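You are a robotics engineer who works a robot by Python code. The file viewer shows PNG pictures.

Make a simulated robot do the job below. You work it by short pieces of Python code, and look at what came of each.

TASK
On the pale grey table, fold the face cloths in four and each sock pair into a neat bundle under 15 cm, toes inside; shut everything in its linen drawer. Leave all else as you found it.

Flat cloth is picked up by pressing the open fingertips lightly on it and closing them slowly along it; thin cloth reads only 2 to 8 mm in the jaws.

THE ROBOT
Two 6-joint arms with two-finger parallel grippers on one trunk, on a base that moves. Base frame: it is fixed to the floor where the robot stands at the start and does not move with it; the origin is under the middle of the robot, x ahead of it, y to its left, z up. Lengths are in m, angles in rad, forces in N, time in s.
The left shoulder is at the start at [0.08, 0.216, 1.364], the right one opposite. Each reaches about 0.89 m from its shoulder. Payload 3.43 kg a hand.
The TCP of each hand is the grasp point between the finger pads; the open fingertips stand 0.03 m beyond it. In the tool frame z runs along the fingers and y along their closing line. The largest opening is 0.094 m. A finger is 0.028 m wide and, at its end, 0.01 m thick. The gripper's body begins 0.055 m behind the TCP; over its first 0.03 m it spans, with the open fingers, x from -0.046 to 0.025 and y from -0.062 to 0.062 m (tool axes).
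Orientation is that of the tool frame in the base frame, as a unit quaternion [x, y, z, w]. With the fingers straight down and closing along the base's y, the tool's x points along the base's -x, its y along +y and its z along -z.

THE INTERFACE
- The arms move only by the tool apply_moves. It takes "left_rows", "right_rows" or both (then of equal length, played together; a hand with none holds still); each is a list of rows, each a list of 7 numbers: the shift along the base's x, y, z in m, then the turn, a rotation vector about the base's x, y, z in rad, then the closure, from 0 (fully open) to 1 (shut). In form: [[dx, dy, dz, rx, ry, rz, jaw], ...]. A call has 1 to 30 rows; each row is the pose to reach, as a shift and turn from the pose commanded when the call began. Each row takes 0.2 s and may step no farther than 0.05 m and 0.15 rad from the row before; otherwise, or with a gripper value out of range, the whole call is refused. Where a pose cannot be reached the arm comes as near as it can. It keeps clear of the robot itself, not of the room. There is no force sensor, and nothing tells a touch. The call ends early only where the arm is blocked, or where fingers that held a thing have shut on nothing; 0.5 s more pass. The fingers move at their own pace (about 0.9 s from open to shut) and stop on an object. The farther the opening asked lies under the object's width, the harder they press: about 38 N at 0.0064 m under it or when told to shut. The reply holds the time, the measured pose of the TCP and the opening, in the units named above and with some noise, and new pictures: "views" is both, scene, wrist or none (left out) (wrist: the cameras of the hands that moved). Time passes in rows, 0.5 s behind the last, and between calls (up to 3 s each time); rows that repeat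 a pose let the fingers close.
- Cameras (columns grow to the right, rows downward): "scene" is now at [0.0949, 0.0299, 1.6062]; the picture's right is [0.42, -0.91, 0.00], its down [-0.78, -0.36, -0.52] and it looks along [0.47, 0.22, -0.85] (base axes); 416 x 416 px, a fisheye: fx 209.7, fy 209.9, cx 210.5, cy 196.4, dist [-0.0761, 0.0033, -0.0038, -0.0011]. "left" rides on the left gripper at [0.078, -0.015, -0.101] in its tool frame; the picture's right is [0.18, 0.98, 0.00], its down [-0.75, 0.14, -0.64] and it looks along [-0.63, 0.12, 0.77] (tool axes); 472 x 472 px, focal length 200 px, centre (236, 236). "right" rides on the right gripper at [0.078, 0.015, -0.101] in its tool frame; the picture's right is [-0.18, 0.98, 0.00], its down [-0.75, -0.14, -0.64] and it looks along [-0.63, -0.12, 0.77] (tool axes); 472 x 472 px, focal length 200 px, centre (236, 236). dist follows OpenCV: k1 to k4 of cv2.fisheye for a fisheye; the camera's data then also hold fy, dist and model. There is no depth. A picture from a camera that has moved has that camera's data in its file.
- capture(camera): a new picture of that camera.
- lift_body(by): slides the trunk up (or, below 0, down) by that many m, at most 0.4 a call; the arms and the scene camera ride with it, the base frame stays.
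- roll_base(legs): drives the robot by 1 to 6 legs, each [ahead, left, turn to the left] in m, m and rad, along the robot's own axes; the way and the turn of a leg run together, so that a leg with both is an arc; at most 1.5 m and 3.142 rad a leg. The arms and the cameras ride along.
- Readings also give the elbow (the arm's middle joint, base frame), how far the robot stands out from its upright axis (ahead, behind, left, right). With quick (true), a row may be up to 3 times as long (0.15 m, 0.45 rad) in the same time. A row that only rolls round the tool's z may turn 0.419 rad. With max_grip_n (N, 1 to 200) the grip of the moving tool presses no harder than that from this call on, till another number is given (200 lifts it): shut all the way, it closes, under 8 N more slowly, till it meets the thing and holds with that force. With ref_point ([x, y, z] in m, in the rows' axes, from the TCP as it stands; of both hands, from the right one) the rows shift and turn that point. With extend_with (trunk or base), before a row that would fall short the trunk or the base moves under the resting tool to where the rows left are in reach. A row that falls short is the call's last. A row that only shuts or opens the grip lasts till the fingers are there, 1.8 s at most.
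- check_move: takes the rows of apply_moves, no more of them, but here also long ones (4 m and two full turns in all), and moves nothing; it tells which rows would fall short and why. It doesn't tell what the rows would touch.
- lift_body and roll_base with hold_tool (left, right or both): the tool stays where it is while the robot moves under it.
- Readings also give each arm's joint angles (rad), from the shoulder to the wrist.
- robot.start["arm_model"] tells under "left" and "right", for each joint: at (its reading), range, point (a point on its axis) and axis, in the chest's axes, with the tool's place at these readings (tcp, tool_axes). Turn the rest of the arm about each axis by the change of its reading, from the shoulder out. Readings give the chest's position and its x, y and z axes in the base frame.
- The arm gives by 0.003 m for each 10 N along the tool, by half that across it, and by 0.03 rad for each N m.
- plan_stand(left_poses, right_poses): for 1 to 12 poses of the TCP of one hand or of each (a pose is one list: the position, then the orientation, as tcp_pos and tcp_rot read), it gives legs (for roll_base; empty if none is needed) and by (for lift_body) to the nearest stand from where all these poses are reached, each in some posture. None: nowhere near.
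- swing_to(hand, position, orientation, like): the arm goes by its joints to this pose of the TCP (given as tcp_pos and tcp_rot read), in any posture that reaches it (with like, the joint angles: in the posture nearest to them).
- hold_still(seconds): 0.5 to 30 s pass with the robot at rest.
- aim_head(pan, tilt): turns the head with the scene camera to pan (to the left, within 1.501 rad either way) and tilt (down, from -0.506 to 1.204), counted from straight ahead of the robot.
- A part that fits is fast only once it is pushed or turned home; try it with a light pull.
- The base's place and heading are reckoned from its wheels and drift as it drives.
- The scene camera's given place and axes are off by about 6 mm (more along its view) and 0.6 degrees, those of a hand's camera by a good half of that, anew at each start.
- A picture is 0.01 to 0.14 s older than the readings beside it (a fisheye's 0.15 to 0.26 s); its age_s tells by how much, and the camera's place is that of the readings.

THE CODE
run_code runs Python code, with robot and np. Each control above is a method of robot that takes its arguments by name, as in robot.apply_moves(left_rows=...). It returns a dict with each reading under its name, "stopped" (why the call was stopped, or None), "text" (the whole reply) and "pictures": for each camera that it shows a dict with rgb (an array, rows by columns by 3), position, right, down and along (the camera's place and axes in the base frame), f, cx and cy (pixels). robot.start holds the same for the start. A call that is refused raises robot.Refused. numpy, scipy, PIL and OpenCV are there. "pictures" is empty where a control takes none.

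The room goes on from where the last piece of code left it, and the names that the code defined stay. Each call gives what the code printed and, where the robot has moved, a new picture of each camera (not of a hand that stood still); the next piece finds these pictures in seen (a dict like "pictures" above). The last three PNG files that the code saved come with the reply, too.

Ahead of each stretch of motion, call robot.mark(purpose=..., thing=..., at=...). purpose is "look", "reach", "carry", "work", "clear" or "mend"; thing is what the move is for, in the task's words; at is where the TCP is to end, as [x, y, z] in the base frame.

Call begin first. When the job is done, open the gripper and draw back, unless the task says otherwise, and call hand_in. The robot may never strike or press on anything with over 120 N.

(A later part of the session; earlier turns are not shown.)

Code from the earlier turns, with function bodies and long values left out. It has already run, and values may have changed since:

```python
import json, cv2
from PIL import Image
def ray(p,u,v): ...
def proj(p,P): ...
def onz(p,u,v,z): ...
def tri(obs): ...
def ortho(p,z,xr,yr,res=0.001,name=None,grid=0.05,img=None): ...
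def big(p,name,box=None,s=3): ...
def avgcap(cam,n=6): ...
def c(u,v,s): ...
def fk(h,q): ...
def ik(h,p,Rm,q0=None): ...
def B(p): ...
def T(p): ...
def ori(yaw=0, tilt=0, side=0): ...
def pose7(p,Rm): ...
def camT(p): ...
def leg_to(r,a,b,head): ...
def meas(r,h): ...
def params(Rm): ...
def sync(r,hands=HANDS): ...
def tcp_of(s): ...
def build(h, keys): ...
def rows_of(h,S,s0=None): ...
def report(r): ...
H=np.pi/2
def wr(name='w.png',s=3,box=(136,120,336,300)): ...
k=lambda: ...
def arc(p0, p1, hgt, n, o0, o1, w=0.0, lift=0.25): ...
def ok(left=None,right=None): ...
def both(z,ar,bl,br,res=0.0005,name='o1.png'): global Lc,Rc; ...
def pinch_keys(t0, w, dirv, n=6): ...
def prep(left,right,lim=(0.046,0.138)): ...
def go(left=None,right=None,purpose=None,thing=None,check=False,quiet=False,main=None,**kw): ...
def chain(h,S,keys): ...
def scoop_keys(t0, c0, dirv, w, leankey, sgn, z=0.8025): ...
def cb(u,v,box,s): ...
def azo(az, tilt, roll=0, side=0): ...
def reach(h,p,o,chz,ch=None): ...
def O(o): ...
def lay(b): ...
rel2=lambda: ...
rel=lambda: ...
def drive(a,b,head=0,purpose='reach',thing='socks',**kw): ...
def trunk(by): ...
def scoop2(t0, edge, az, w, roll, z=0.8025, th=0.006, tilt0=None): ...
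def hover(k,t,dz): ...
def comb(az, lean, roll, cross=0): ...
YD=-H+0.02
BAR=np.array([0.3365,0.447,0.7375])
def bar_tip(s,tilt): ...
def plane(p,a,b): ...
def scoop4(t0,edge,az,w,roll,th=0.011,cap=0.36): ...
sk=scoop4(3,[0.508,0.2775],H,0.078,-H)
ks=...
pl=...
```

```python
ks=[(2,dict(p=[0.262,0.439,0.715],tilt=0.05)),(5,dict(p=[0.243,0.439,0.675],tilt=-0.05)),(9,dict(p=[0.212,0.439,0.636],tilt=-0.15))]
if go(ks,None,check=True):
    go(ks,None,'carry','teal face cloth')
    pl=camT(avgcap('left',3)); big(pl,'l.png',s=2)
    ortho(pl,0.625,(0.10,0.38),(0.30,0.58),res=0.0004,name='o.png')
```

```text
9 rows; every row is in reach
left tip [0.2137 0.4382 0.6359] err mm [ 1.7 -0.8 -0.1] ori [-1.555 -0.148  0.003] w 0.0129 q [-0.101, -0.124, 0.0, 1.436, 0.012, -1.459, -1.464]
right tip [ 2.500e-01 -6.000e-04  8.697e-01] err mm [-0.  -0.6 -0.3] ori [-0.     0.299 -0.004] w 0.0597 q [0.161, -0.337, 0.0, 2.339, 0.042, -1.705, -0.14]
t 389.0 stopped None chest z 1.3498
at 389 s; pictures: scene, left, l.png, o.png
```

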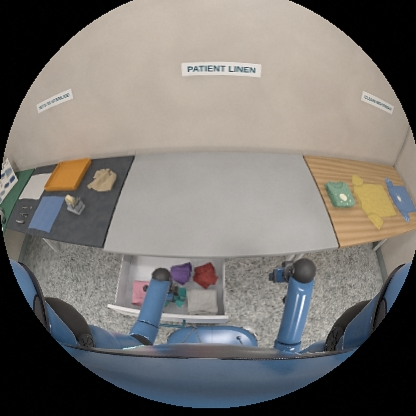

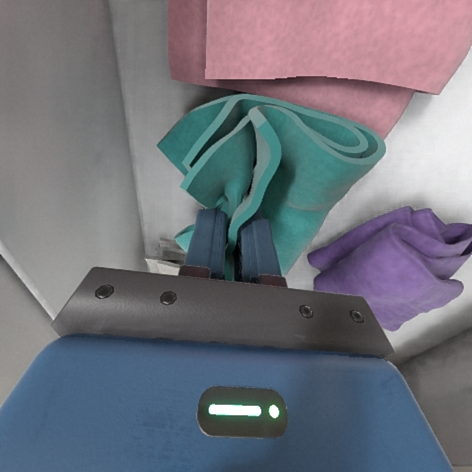

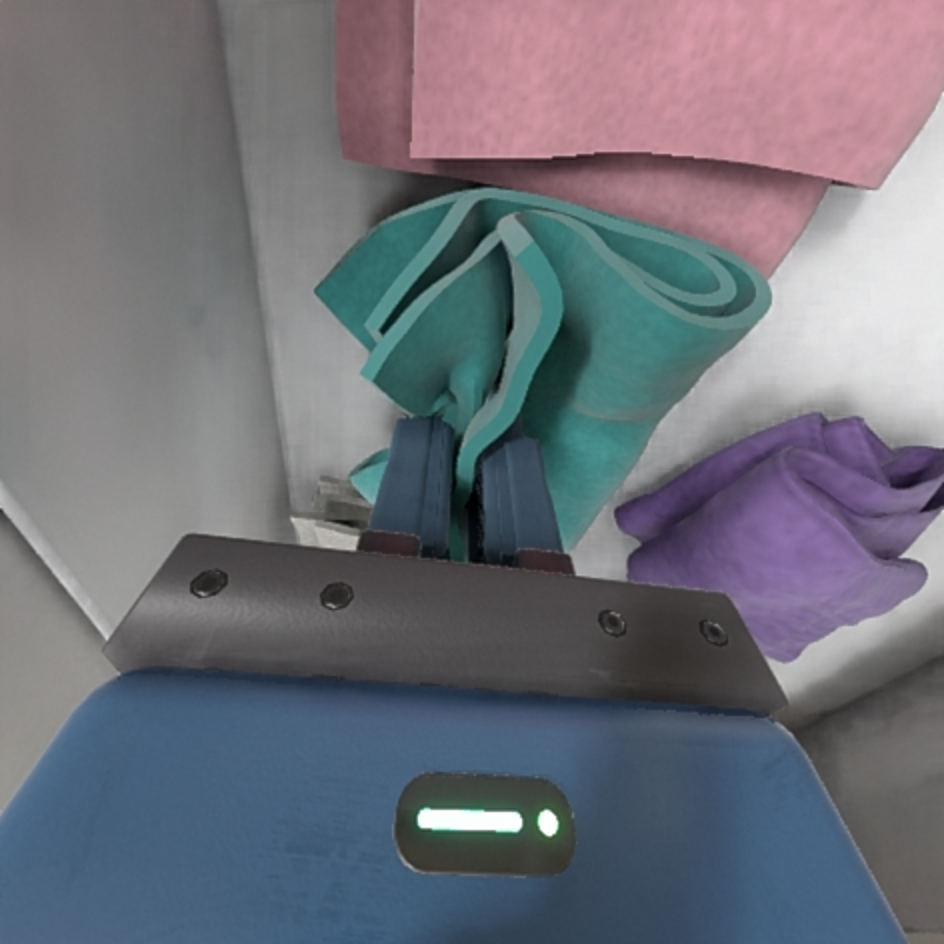

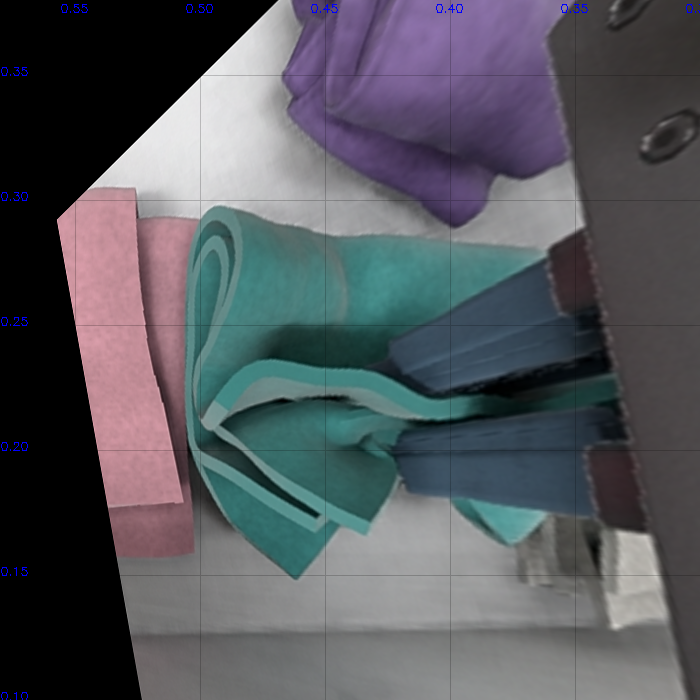

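```python
ks=[(3,dict(w=0.054,p=[0.192,0.439,0.639],tilt=-0.24)),(4,dict(d=[-0.003,0,0.003])),(6,dict(p=[0.178,0.439,0.654],tilt=-0.3)),(9,dict(p=[0.182,0.439,0.705],tilt=-0.24)),(13,dict(p=[0.185,0.44,0.80],tilt=0.0,w=0.04))]
if go(ks,None,check=True):
    go(ks,None,'clear','teal face cloth')
    pl=camT(avgcap('left',3)); big(pl,'l.png',s=2)
    ortho(pl,0.63,(0.10,0.46),(0.20,0.68),res=0.0005,name='o.png')
    ps=camT(avgcap('scene',3)); big(ps,'s.png',box=(110,220,250,330),s=6)
```

```text
13 rows; every row is in reach
left tip [0.1861 0.439  0.7999] err mm [ 1.1 -1.  -0.1] ori [-1.554  0.002  0.003] w 0.042 q [-0.124, -0.353, 0.0, 2.159, -0.003, -1.805, -1.44]
right tip [ 2.500e-01 -5.000e-04  8.697e-01] err mm [-0.  -0.5 -0.3] ori [-0.     0.299 -0.004] w 0.0597 q [0.161, -0.337, 0.0, 2.339, 0.042, -1.705, -0.14]
t 392.4 stopped None chest z 1.3498
at 392 s; pictures: scene, left, l.png, o.png, s.png
```

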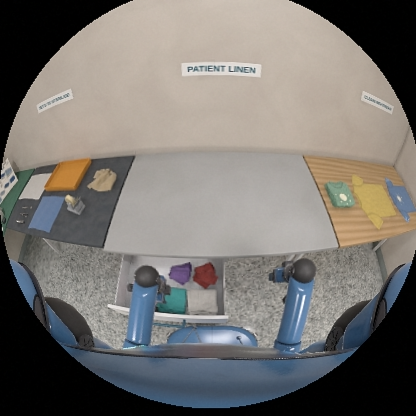

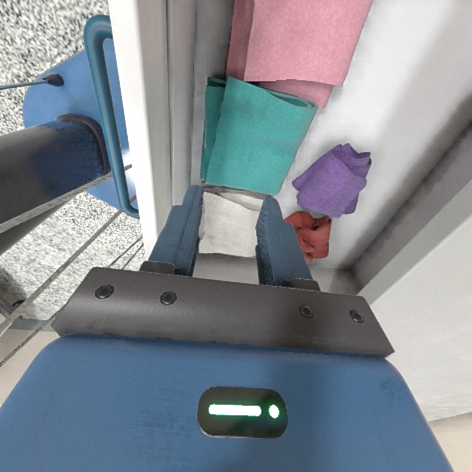

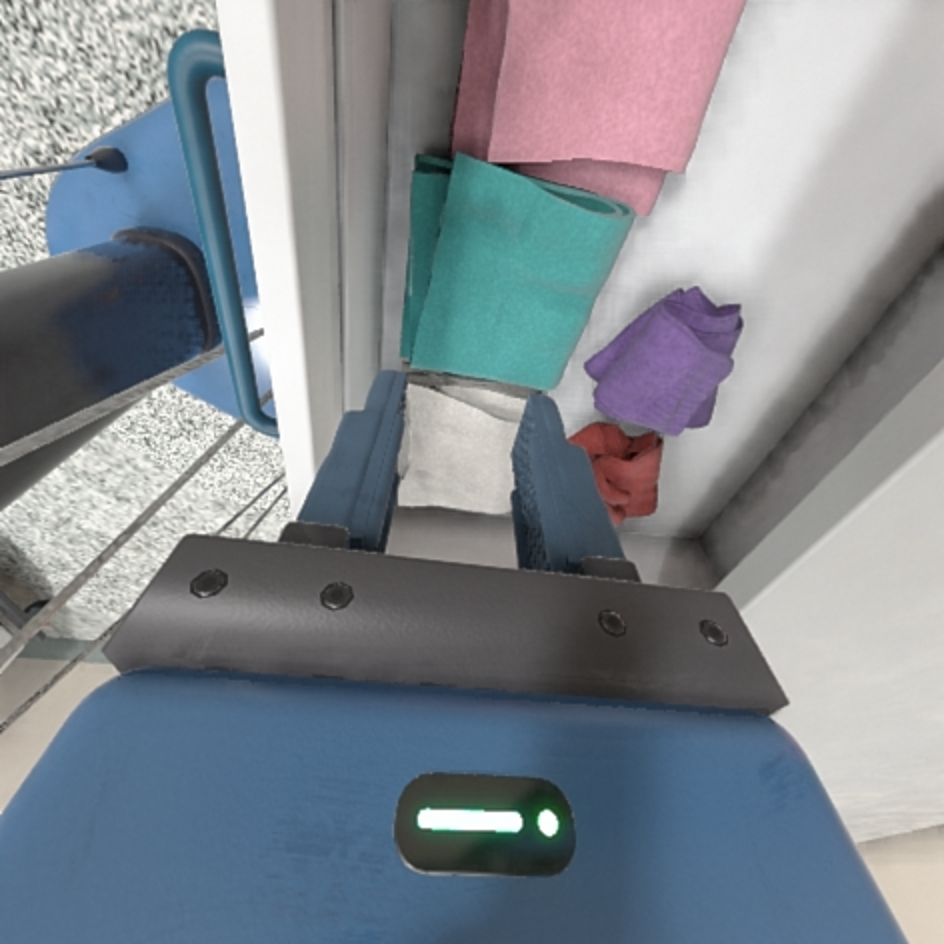

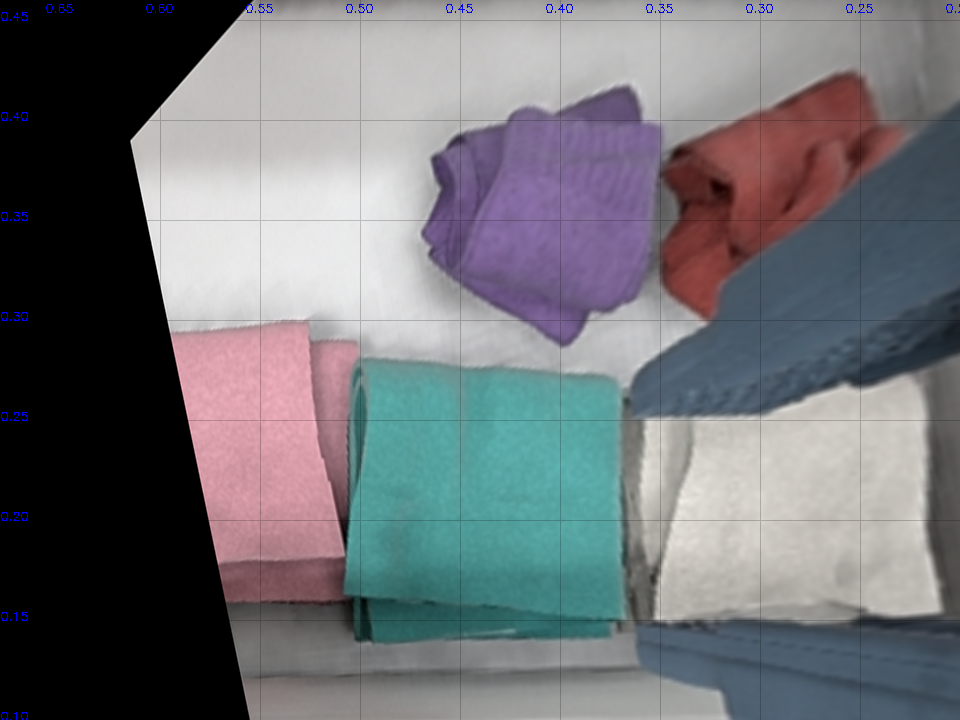

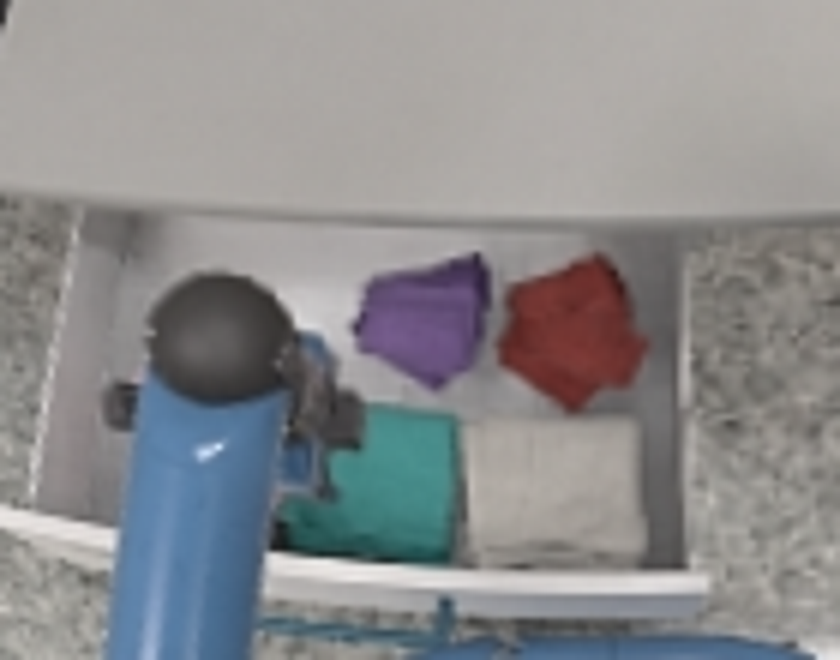

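```python
ps=camT(avgcap('scene',10)); ps['position']=ps['position']+np.array([0.009,0.010,0])
from scipy.spatial import ConvexHull
from scipy.spatial.distance import pdist
for z in (0.625,0.64):
    im=ortho(ps,z,(0.24,0.46),(0.18,0.52),res=0.0005,grid=0).astype(int)
    R,G,Bc=im[...,0],im[...,1],im[...,2]
    for nm,m in (('red',(R-G>30)&(R-Bc>25)),('purple',(Bc-G>25)&(R-G>5))):
        n,lab,st,_=cv2.connectedComponentsWithStats(m.astype(np.uint8)); k=1+np.argmax(st[1:,4]); pts=np.argwhere(lab==k).astype(np.float32)
        hp=pts[ConvexHull(pts).vertices]; rr=cv2.minAreaRect(pts)
        print(z,nm,'diam',round(pdist(hp).max()*0.0005,3),'rect',np.round(np.array(rr[1])*0.0005,3))
ortho(ps,0.63,(0.10,0.46),(0.18,0.70),res=0.0005,name='o.png')
ortho(pl,0.7375,(0.0,0.16),(0.30,0.58),res=0.0003,name='o2.png',grid=0.02)
big(pl,'l.png',box=(270,130,400,280),s=6)
```

```text
0.625 red diam 0.138 rect [0.121 0.117]
0.625 purple diam 0.12 rect [0.1   0.113]
0.64 red diam 0.136 rect [0.119 0.115]
0.64 purple diam 0.118 rect [0.098 0.112]
at 392 s; pictures: o.png, o2.png, l.png
```

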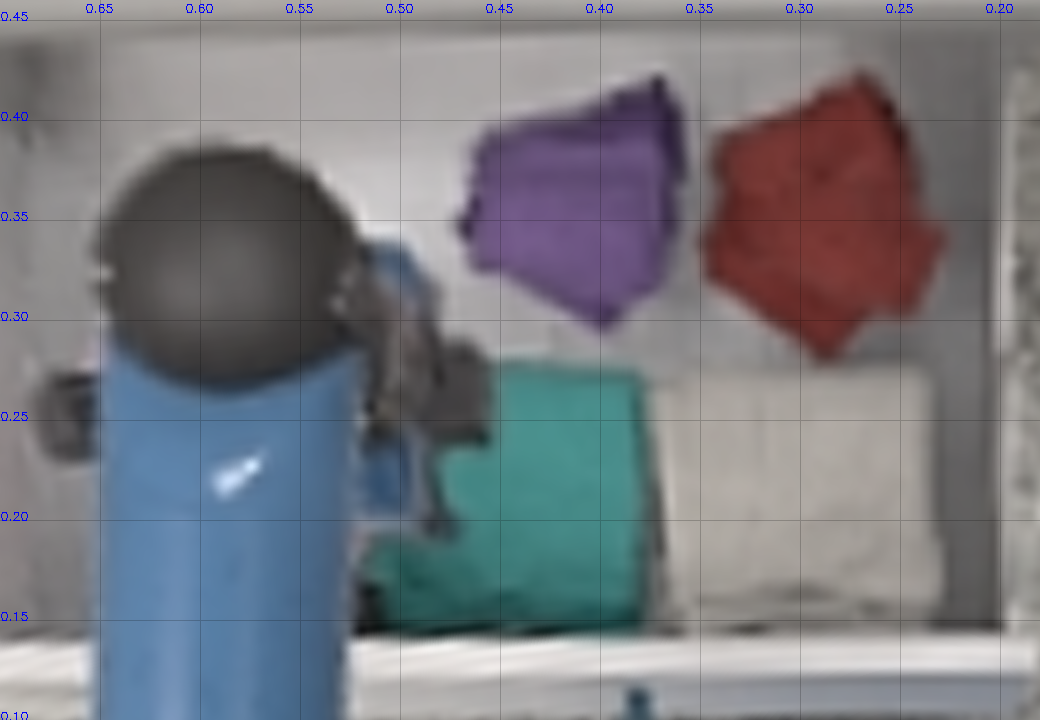

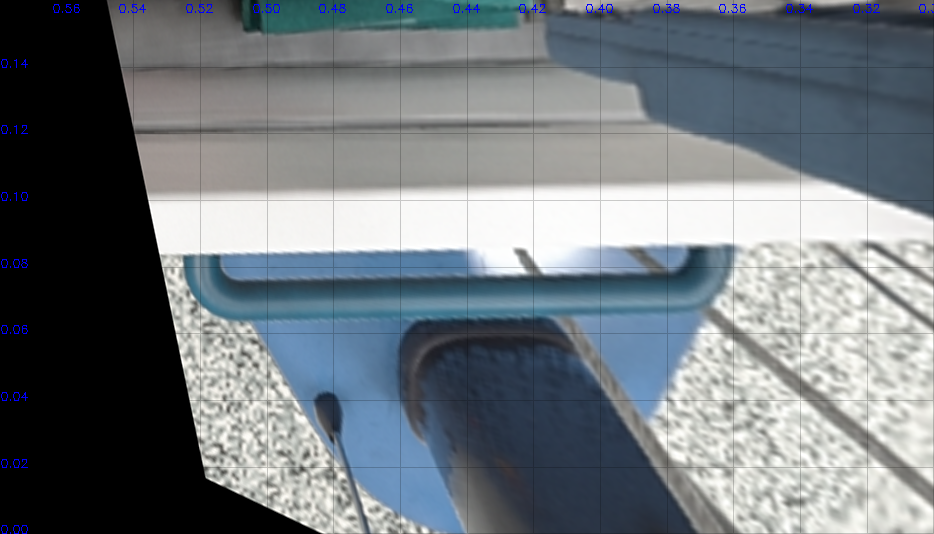

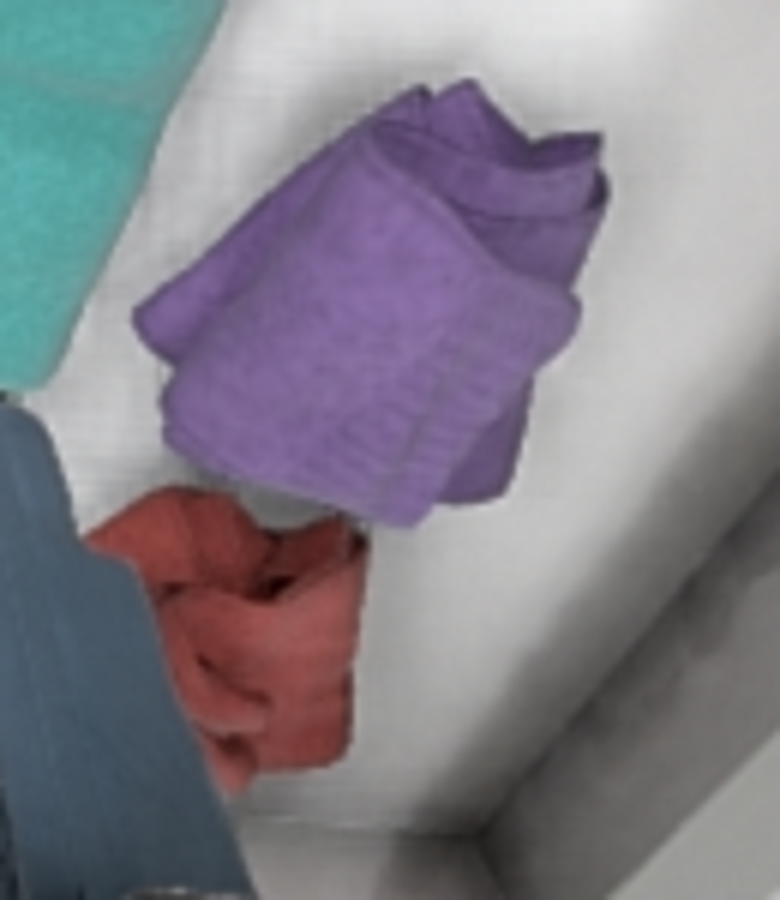

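```python
s0=BAR[0]-0.0705
g=bar_tip(s0,0.08); print(s0,g)
ks=[(2,dict(p=[0.125,0.441,0.803],tilt=0.04,w=0.03)),(4,dict(p=[0.073,0.4415,0.792],tilt=0.08,w=0.027,yaw=YD)),(6,dict(p=[g['p'][0]-0.002,g['p'][1],0.758],tilt=0.08))]
if go(ks,None,check=True):
    go(ks,None,'reach','linen drawer handle',max_grip_n=200)
    pl=camT(avgcap('left',3)); big(pl,'l.png',s=2)
    ortho(pl,0.7375,(0.0,0.16),(0.34,0.58),res=0.0003,name='o2.png',grid=0.02)
    ps=camT(avgcap('scene',3)); big(ps,'s.png',box=(110,230,250,340),s=6)
```

```text
0.266 {'p': [np.float64(0.07173867775652218), np.float64(0.44168), np.float64(0.7220495735523095)], 'tilt': 0.08}
Traceback (most recent call last):
  File "code24", line 18, in go
    S=prep(left,right,(0.14,0.42) if kw.get('quick') else (0.046,0.138)); n=len(next(iter(S.values())))
  File "code24", line 8, in prep
    P=[tcp_of(s) for s in S[h]]
       ~~~~~~^^^
  File "code8", line 14, in tcp_of
    Rm=ori(*s[3:6]); return s[:3]-0.03*Rm[:,2],Rm
  File "code5", line 8, in ori
    return R.from_rotvec([side,0,0]).as_matrix()@R.from_rotvec([0,-tilt,0]).as_matrix()@R.from_rotvec([0,0,yaw]).as_matrix()@DOWN
           ^^^^^^^^^^^^^
AttributeError: 'numpy.ndarray' object has no attribute 'from_rotvec'
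at 392 s; pictures: none, as the robot has not moved
```

```python
from scipy.spatial.transform import Rotation as R
import types,dis
mine={'im','G','Bc','nm','m','n','lab','st','k','pts','hp','rr','z','g','s0','sk','hv'}
def globs(co):
    s={i.argval for i in dis.get_instructions(co) if i.opname=='LOAD_GLOBAL'}
    for c in co.co_consts:
        if isinstance(c,types.CodeType): s|=globs(c)
    return s
bad={k_:globs(v.__code__)&mine for k_,v in list(globals().items()) if isinstance(v,types.FunctionType) and v.__globals__ is globals() and k_!='globs' and globs(v.__code__)&mine}
print(bad)
if not any(x in bad for x in ('go','prep','rows_of','tcp_of','ori','report','meas','params','B','T')) and go(ks,None,check=True):
    go(ks,None,'reach','linen drawer handle',max_grip_n=200)
    pl=camT(avgcap('left',3)); big(pl,'l.png',s=2)
    ortho(pl,0.7375,(0.0,0.16),(0.34,0.58),res=0.0003,name='o2.png',grid=0.02)
    ps=camT(avgcap('scene',3)); big(ps,'s.png',box=(110,230,250,340),s=6)
```

```text
{}
6 rows; every row is in reach
left tip [0.0719 0.4405 0.757 ] err mm [ 2.2 -1.2 -1. ] ori [-1.554  0.078 -0.002] w 0.027 q [-0.251, -0.74, 0.0, 2.218, -0.016, -1.401, -1.309]
right tip [ 2.499e-01 -6.000e-04  8.698e-01] err mm [-0.1 -0.6 -0.2] ori [-0.     0.299 -0.004] w 0.0597 q [0.161, -0.337, 0.0, 2.339, 0.042, -1.705, -0.14]
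t 394.7 stopped None chest z 1.3498
at 395 s; pictures: scene, left, l.png, o2.png, s.png
```

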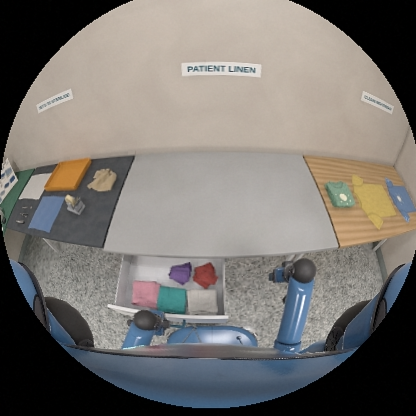

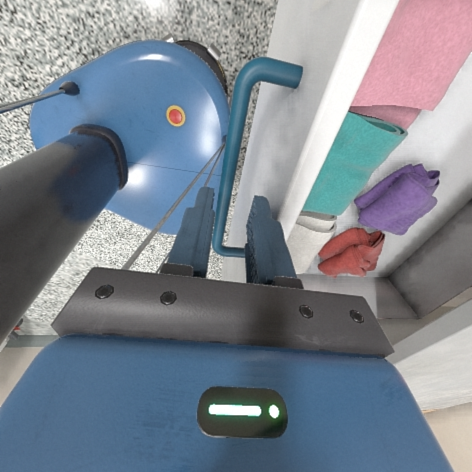

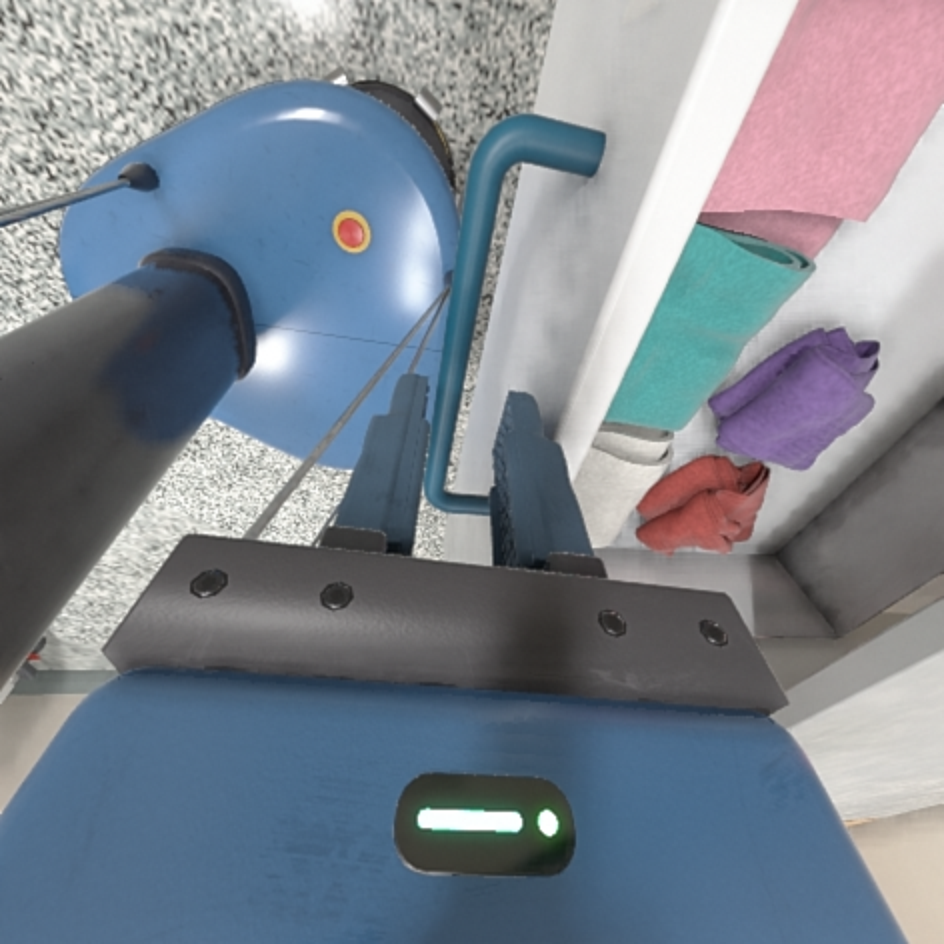

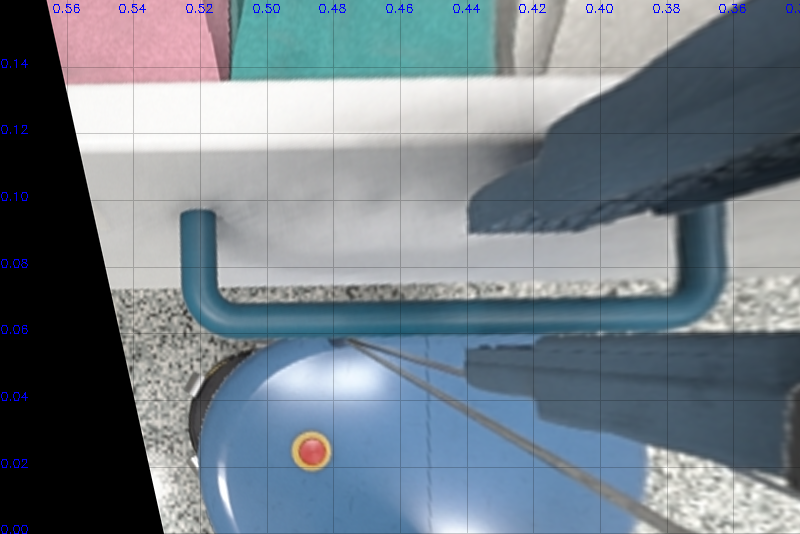

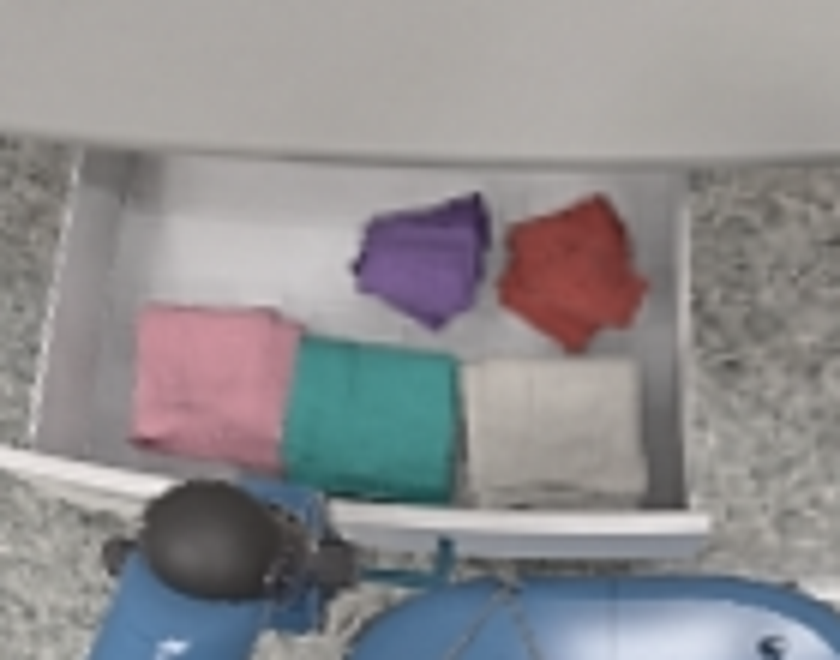

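```python
def bt(s,tilt):
    d=bar_tip(s,tilt); d['p'][2]-=0.004; return d
s0=BAR[0]-0.0645
g=bt(s0,0.08)
ks=[(1,dict(p=[0.0655,0.4415,0.748])),(3,g),(4,dict(w=0.0)),(5,{})]
go(ks,None,'reach','linen drawer handle')
ks=[]
N=16; s1=0.012
for i in range(1,N+1):
    u=i/N; e=u*u*(3-2*u); s=s0+(s1-s0)*e
    ks.append((i,bt(s,0.08+0.32*e)))
if go(ks,None,check=True):
    go(ks,None,'work','linen drawer')
    pl=camT(avgcap('left',3)); big(pl,'l.png',s=2)
    ps=camT(avgcap('scene',3)); big(ps,'s.png',box=(110,210,250,320),s=6)
```

```text
left tip [0.0706 0.4398 0.7175] err mm [ 4.9 -1.8 -0.5] ori [-1.55   0.084 -0.004] w 0.0117 q [-0.267, -0.717, 0.0, 2.084, -0.019, -1.286, -1.286]
right tip [ 2.504e-01 -4.000e-04  8.696e-01] err mm [ 0.4 -0.4 -0.4] ori [ 0.001  0.297 -0.004] w 0.0597 q [0.161, -0.337, 0.0, 2.339, 0.042, -1.705, -0.14]
t 396.6 stopped None chest z 1.3498
16 rows; every row is in reach
left tip [0.328  0.4442 0.7176] err mm [-2.6 -2.6 -1.6] ori [-1.55   0.376  0.   ] w 0.0117 q [-0.079, -0.192, 0.0, 1.717, -0.028, -1.154, -1.473]
right tip [ 0.2492 -0.001   0.8699] err mm [-0.8 -1.  -0.1] ori [-0.     0.298 -0.002] w 0.0597 q [0.161, -0.337, 0.0, 2.339, 0.042, -1.705, -0.14]
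t 400.2 stopped None chest z 1.3498
at 400 s; pictures: scene, left, l.png, s.png
```

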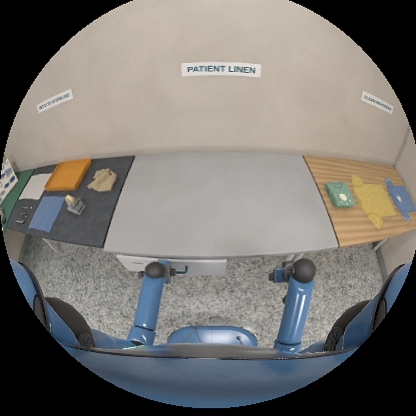

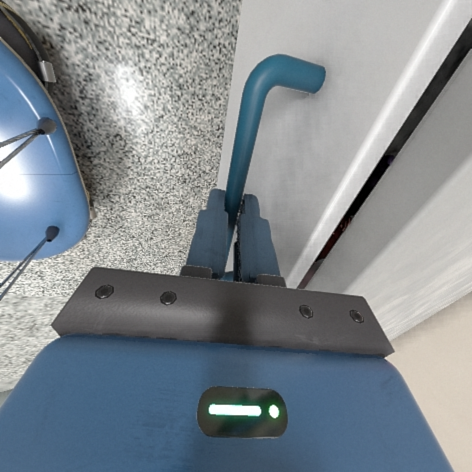

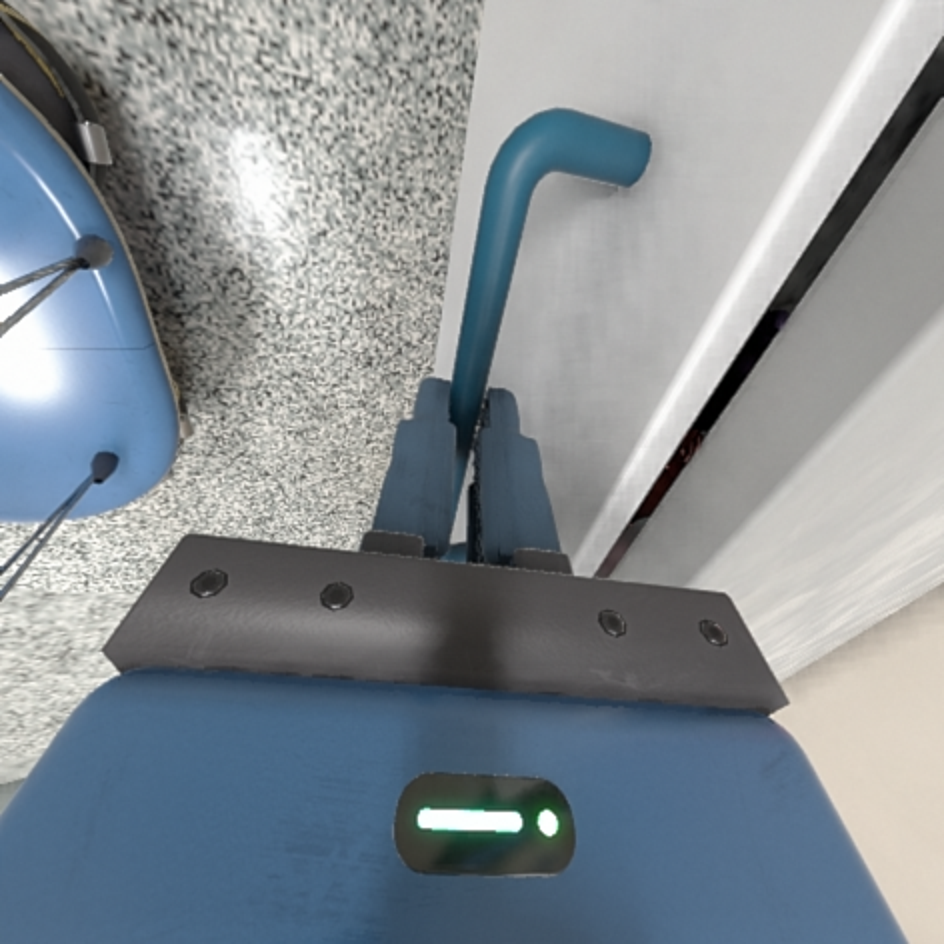

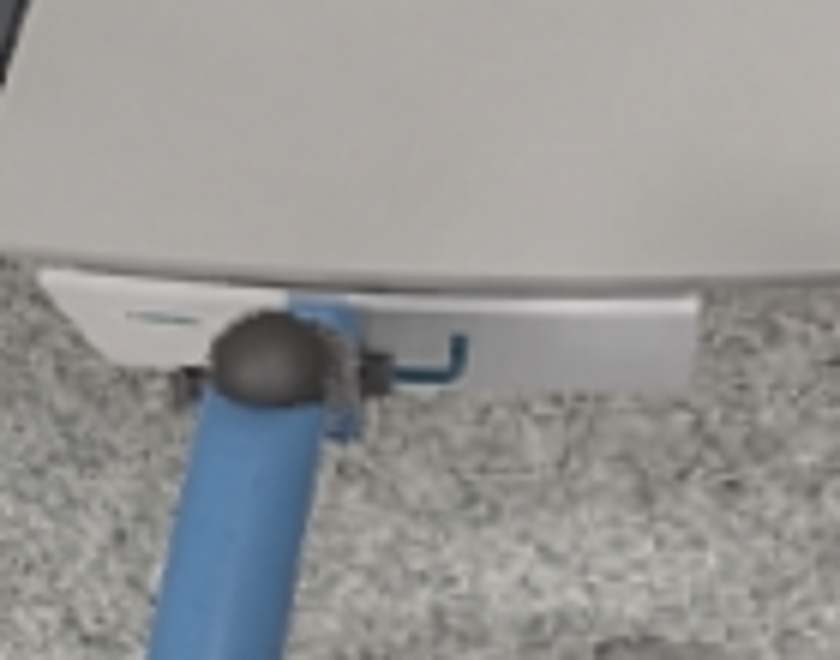

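```python
ks=[(2,bt(0.002,0.4)),(5,bt(-0.008,0.4))]
go(ks,None,'work','linen drawer')
pl=camT(avgcap('left',3)); big(pl,'l.png',s=2)
ps=camT(avgcap('scene',3)); big(ps,'s.png',box=(110,210,250,320),s=6)
```

```text
left tip [0.3472 0.4445 0.7175] err mm [-3.3 -2.6 -1.7] ori [-1.55e+00  3.78e-01  1.00e-03] w 0.0117 q [-0.073, -0.14, 0.0, 1.669, -0.026, -1.15, -1.48]
right tip [ 0.2487 -0.001   0.8701] err mm [-1.3 -1.   0.1] ori [ 0.002  0.3   -0.001] w 0.0597 q [0.161, -0.337, 0.0, 2.339, 0.042, -1.705, -0.14]
t 401.7 stopped None chest z 1.3498
at 402 s; pictures: scene, left, l.png, s.png
```

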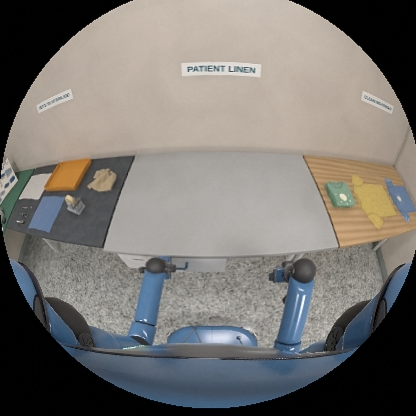

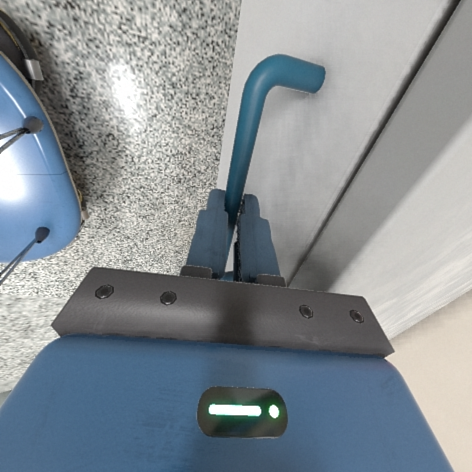

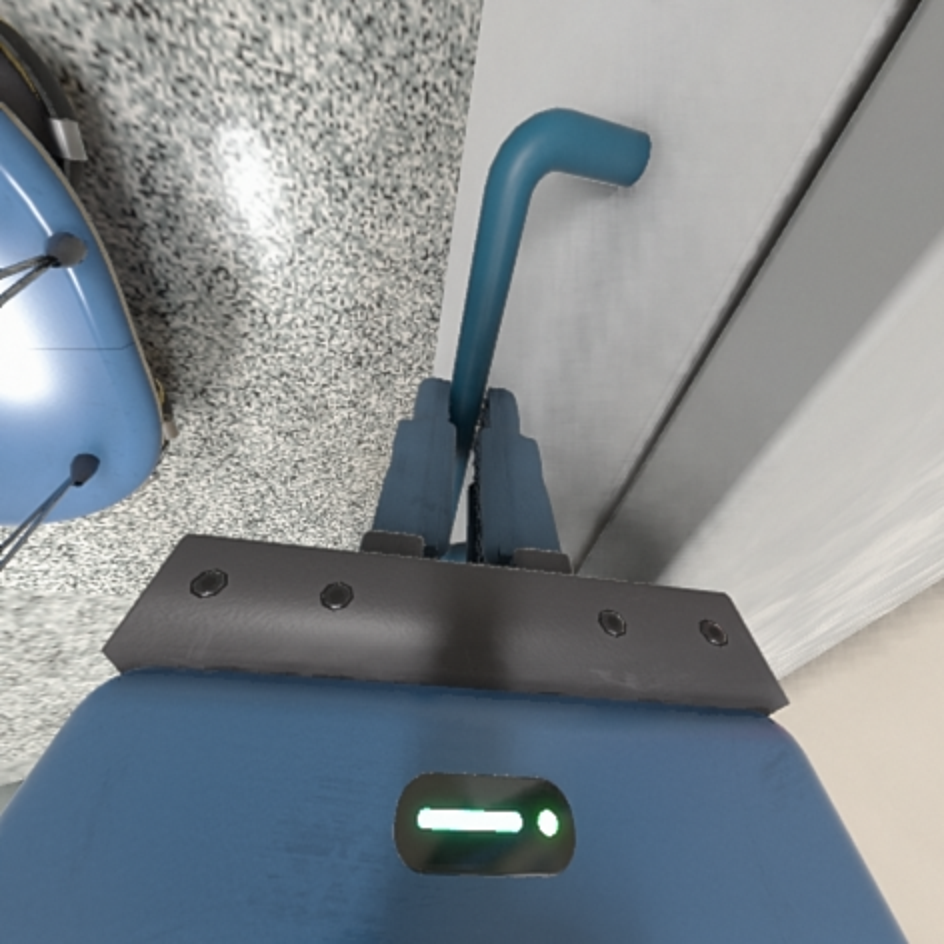

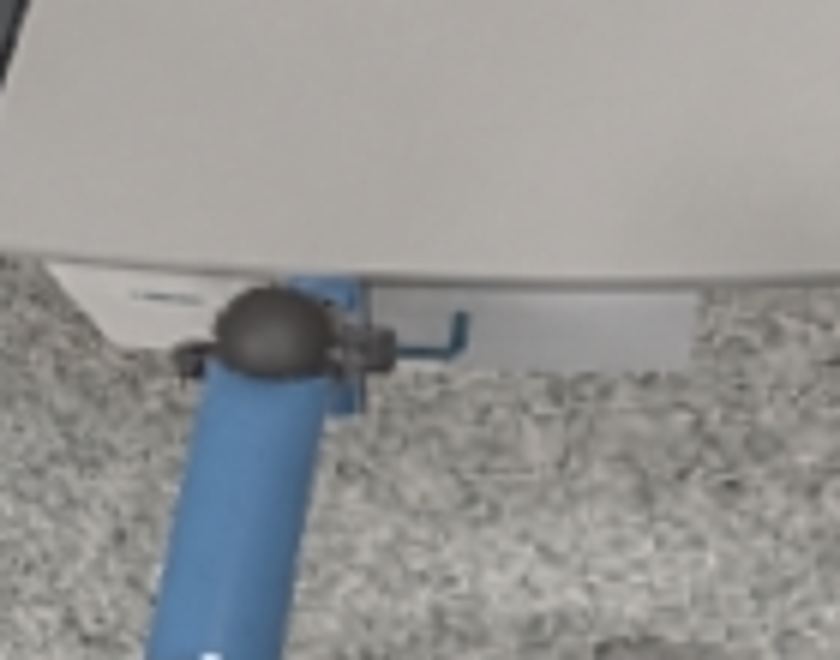

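```python
pl0=pl
go([(2,bt(-0.012,0.4))],None,'work','linen drawer')
pl=camT(avgcap('left',3))
Image.fromarray(np.hstack([cv2.resize(p_['rgb'][0:300,280:472],None,fx=3,fy=3,interpolation=cv2.INTER_CUBIC) for p_ in (pl0,pl)])).save('l.png')
```

```text
left tip [0.3472 0.4445 0.7175] err mm [-7.3 -2.7 -1.7] ori [-1.55e+00  3.78e-01  1.00e-03] w 0.0117 q [-0.073, -0.136, 0.0, 1.663, -0.026, -1.152, -1.48]
right tip [ 0.248  -0.0009  0.8704] err mm [-2.  -0.9  0.4] ori [ 0.002  0.3   -0.001] w 0.0597 q [0.161, -0.337, 0.0, 2.339, 0.042, -1.705, -0.14]
t 402.3 stopped None chest z 1.3499
at 402 s; pictures: scene, l.png
```

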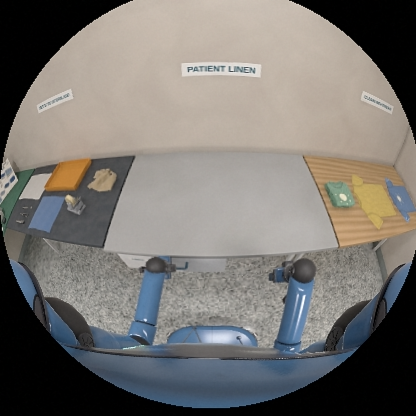

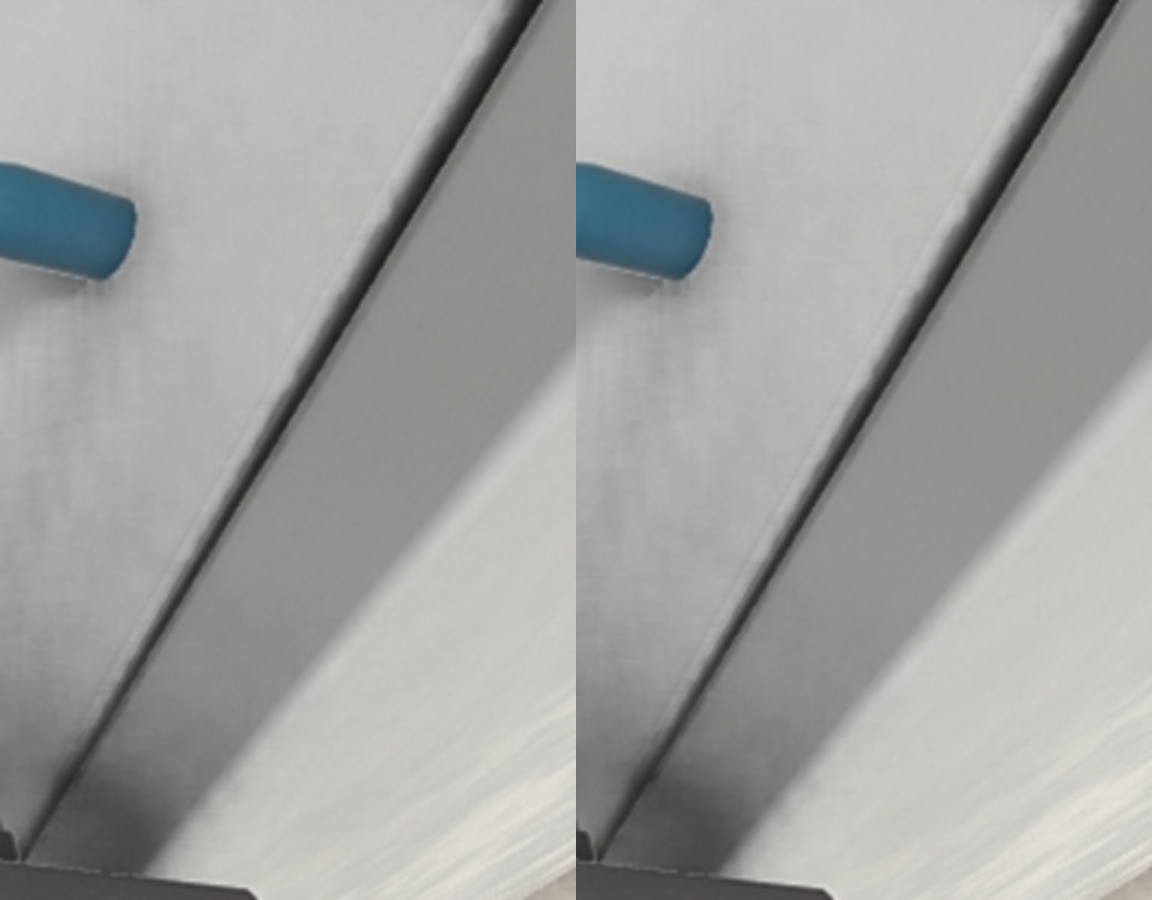

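```python
ax=np.array([np.sin(0.39),0,-np.cos(0.39)]); p0=np.array([0.346,0.4455,0.7185])
ks=[(1,dict(p=list(p0),tilt=0.39)),(2,dict(w=0.026)),(4,{}),(6,dict(p=list(p0-0.045*ax))),(11,dict(p=[0.25,0.47,0.86],yaw=-H+0.5,tilt=0.3,w=0.094))]
if go(ks,None,check=True):
    go(ks,None,'clear','linen drawer')
    pl=camT(avgcap('left',3)); big(pl,'l.png',s=2)
    ps=camT(avgcap('scene',4)); big(ps,'s.png',s=2.5)
    p_=robot.start['pictures']['scene']; big(p_,'s0.png',s=2.5)
```

```text
12 rows; every row is in reach
left tip [0.2516 0.468  0.8595] err mm [ 1.6 -2.  -0.5] ori [-1.073  0.297  0.004] w 0.0938 q [0.005, -0.335, 0.0, 2.304, 0.0, -1.672, -1.087]
right tip [ 2.498e-01 -6.000e-04  8.698e-01] err mm [-0.2 -0.6 -0.2] ori [ 0.002  0.299 -0.003] w 0.0597 q [0.161, -0.337, 0.0, 2.339, 0.042, -1.705, -0.14]
t 405.6 stopped None chest z 1.3498
at 406 s; pictures: scene, left, l.png, s.png, s0.png
```

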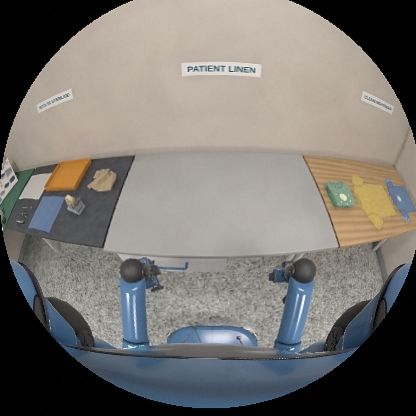

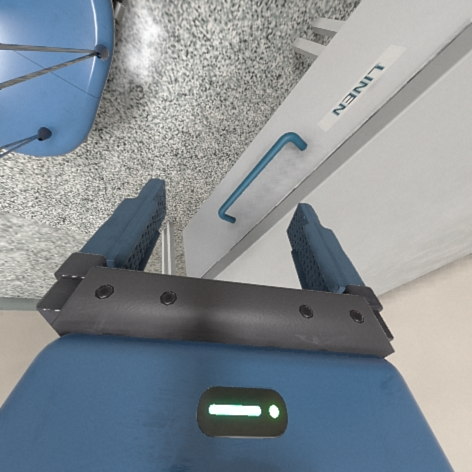

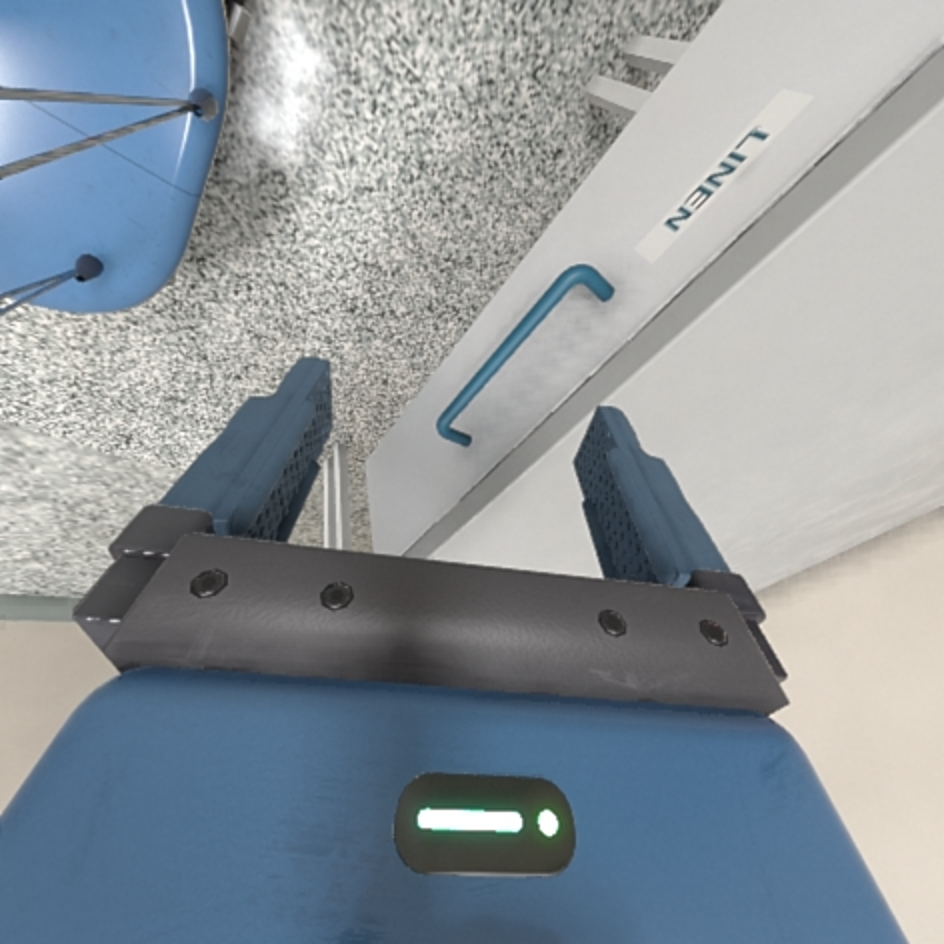

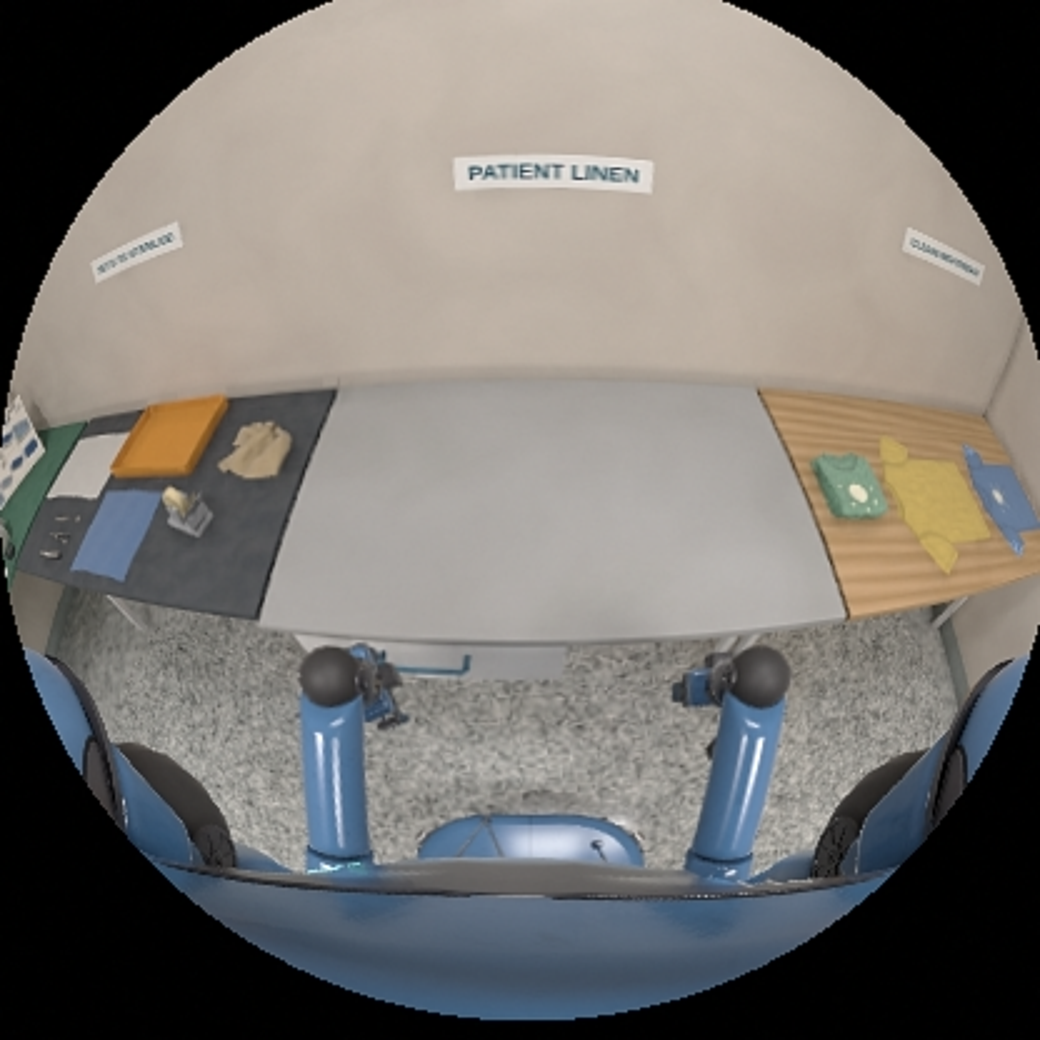

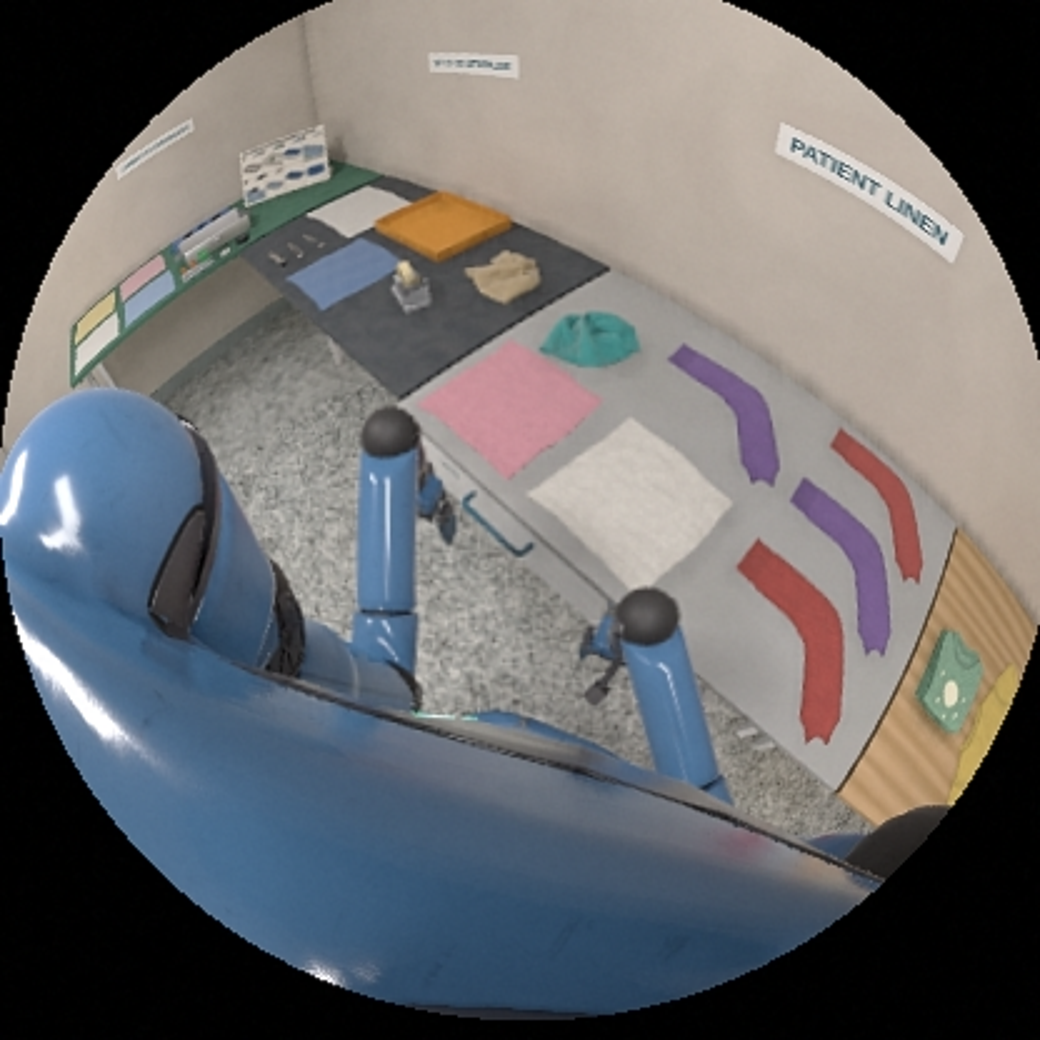

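Request:
hand_in()

```text
Handed in.
```

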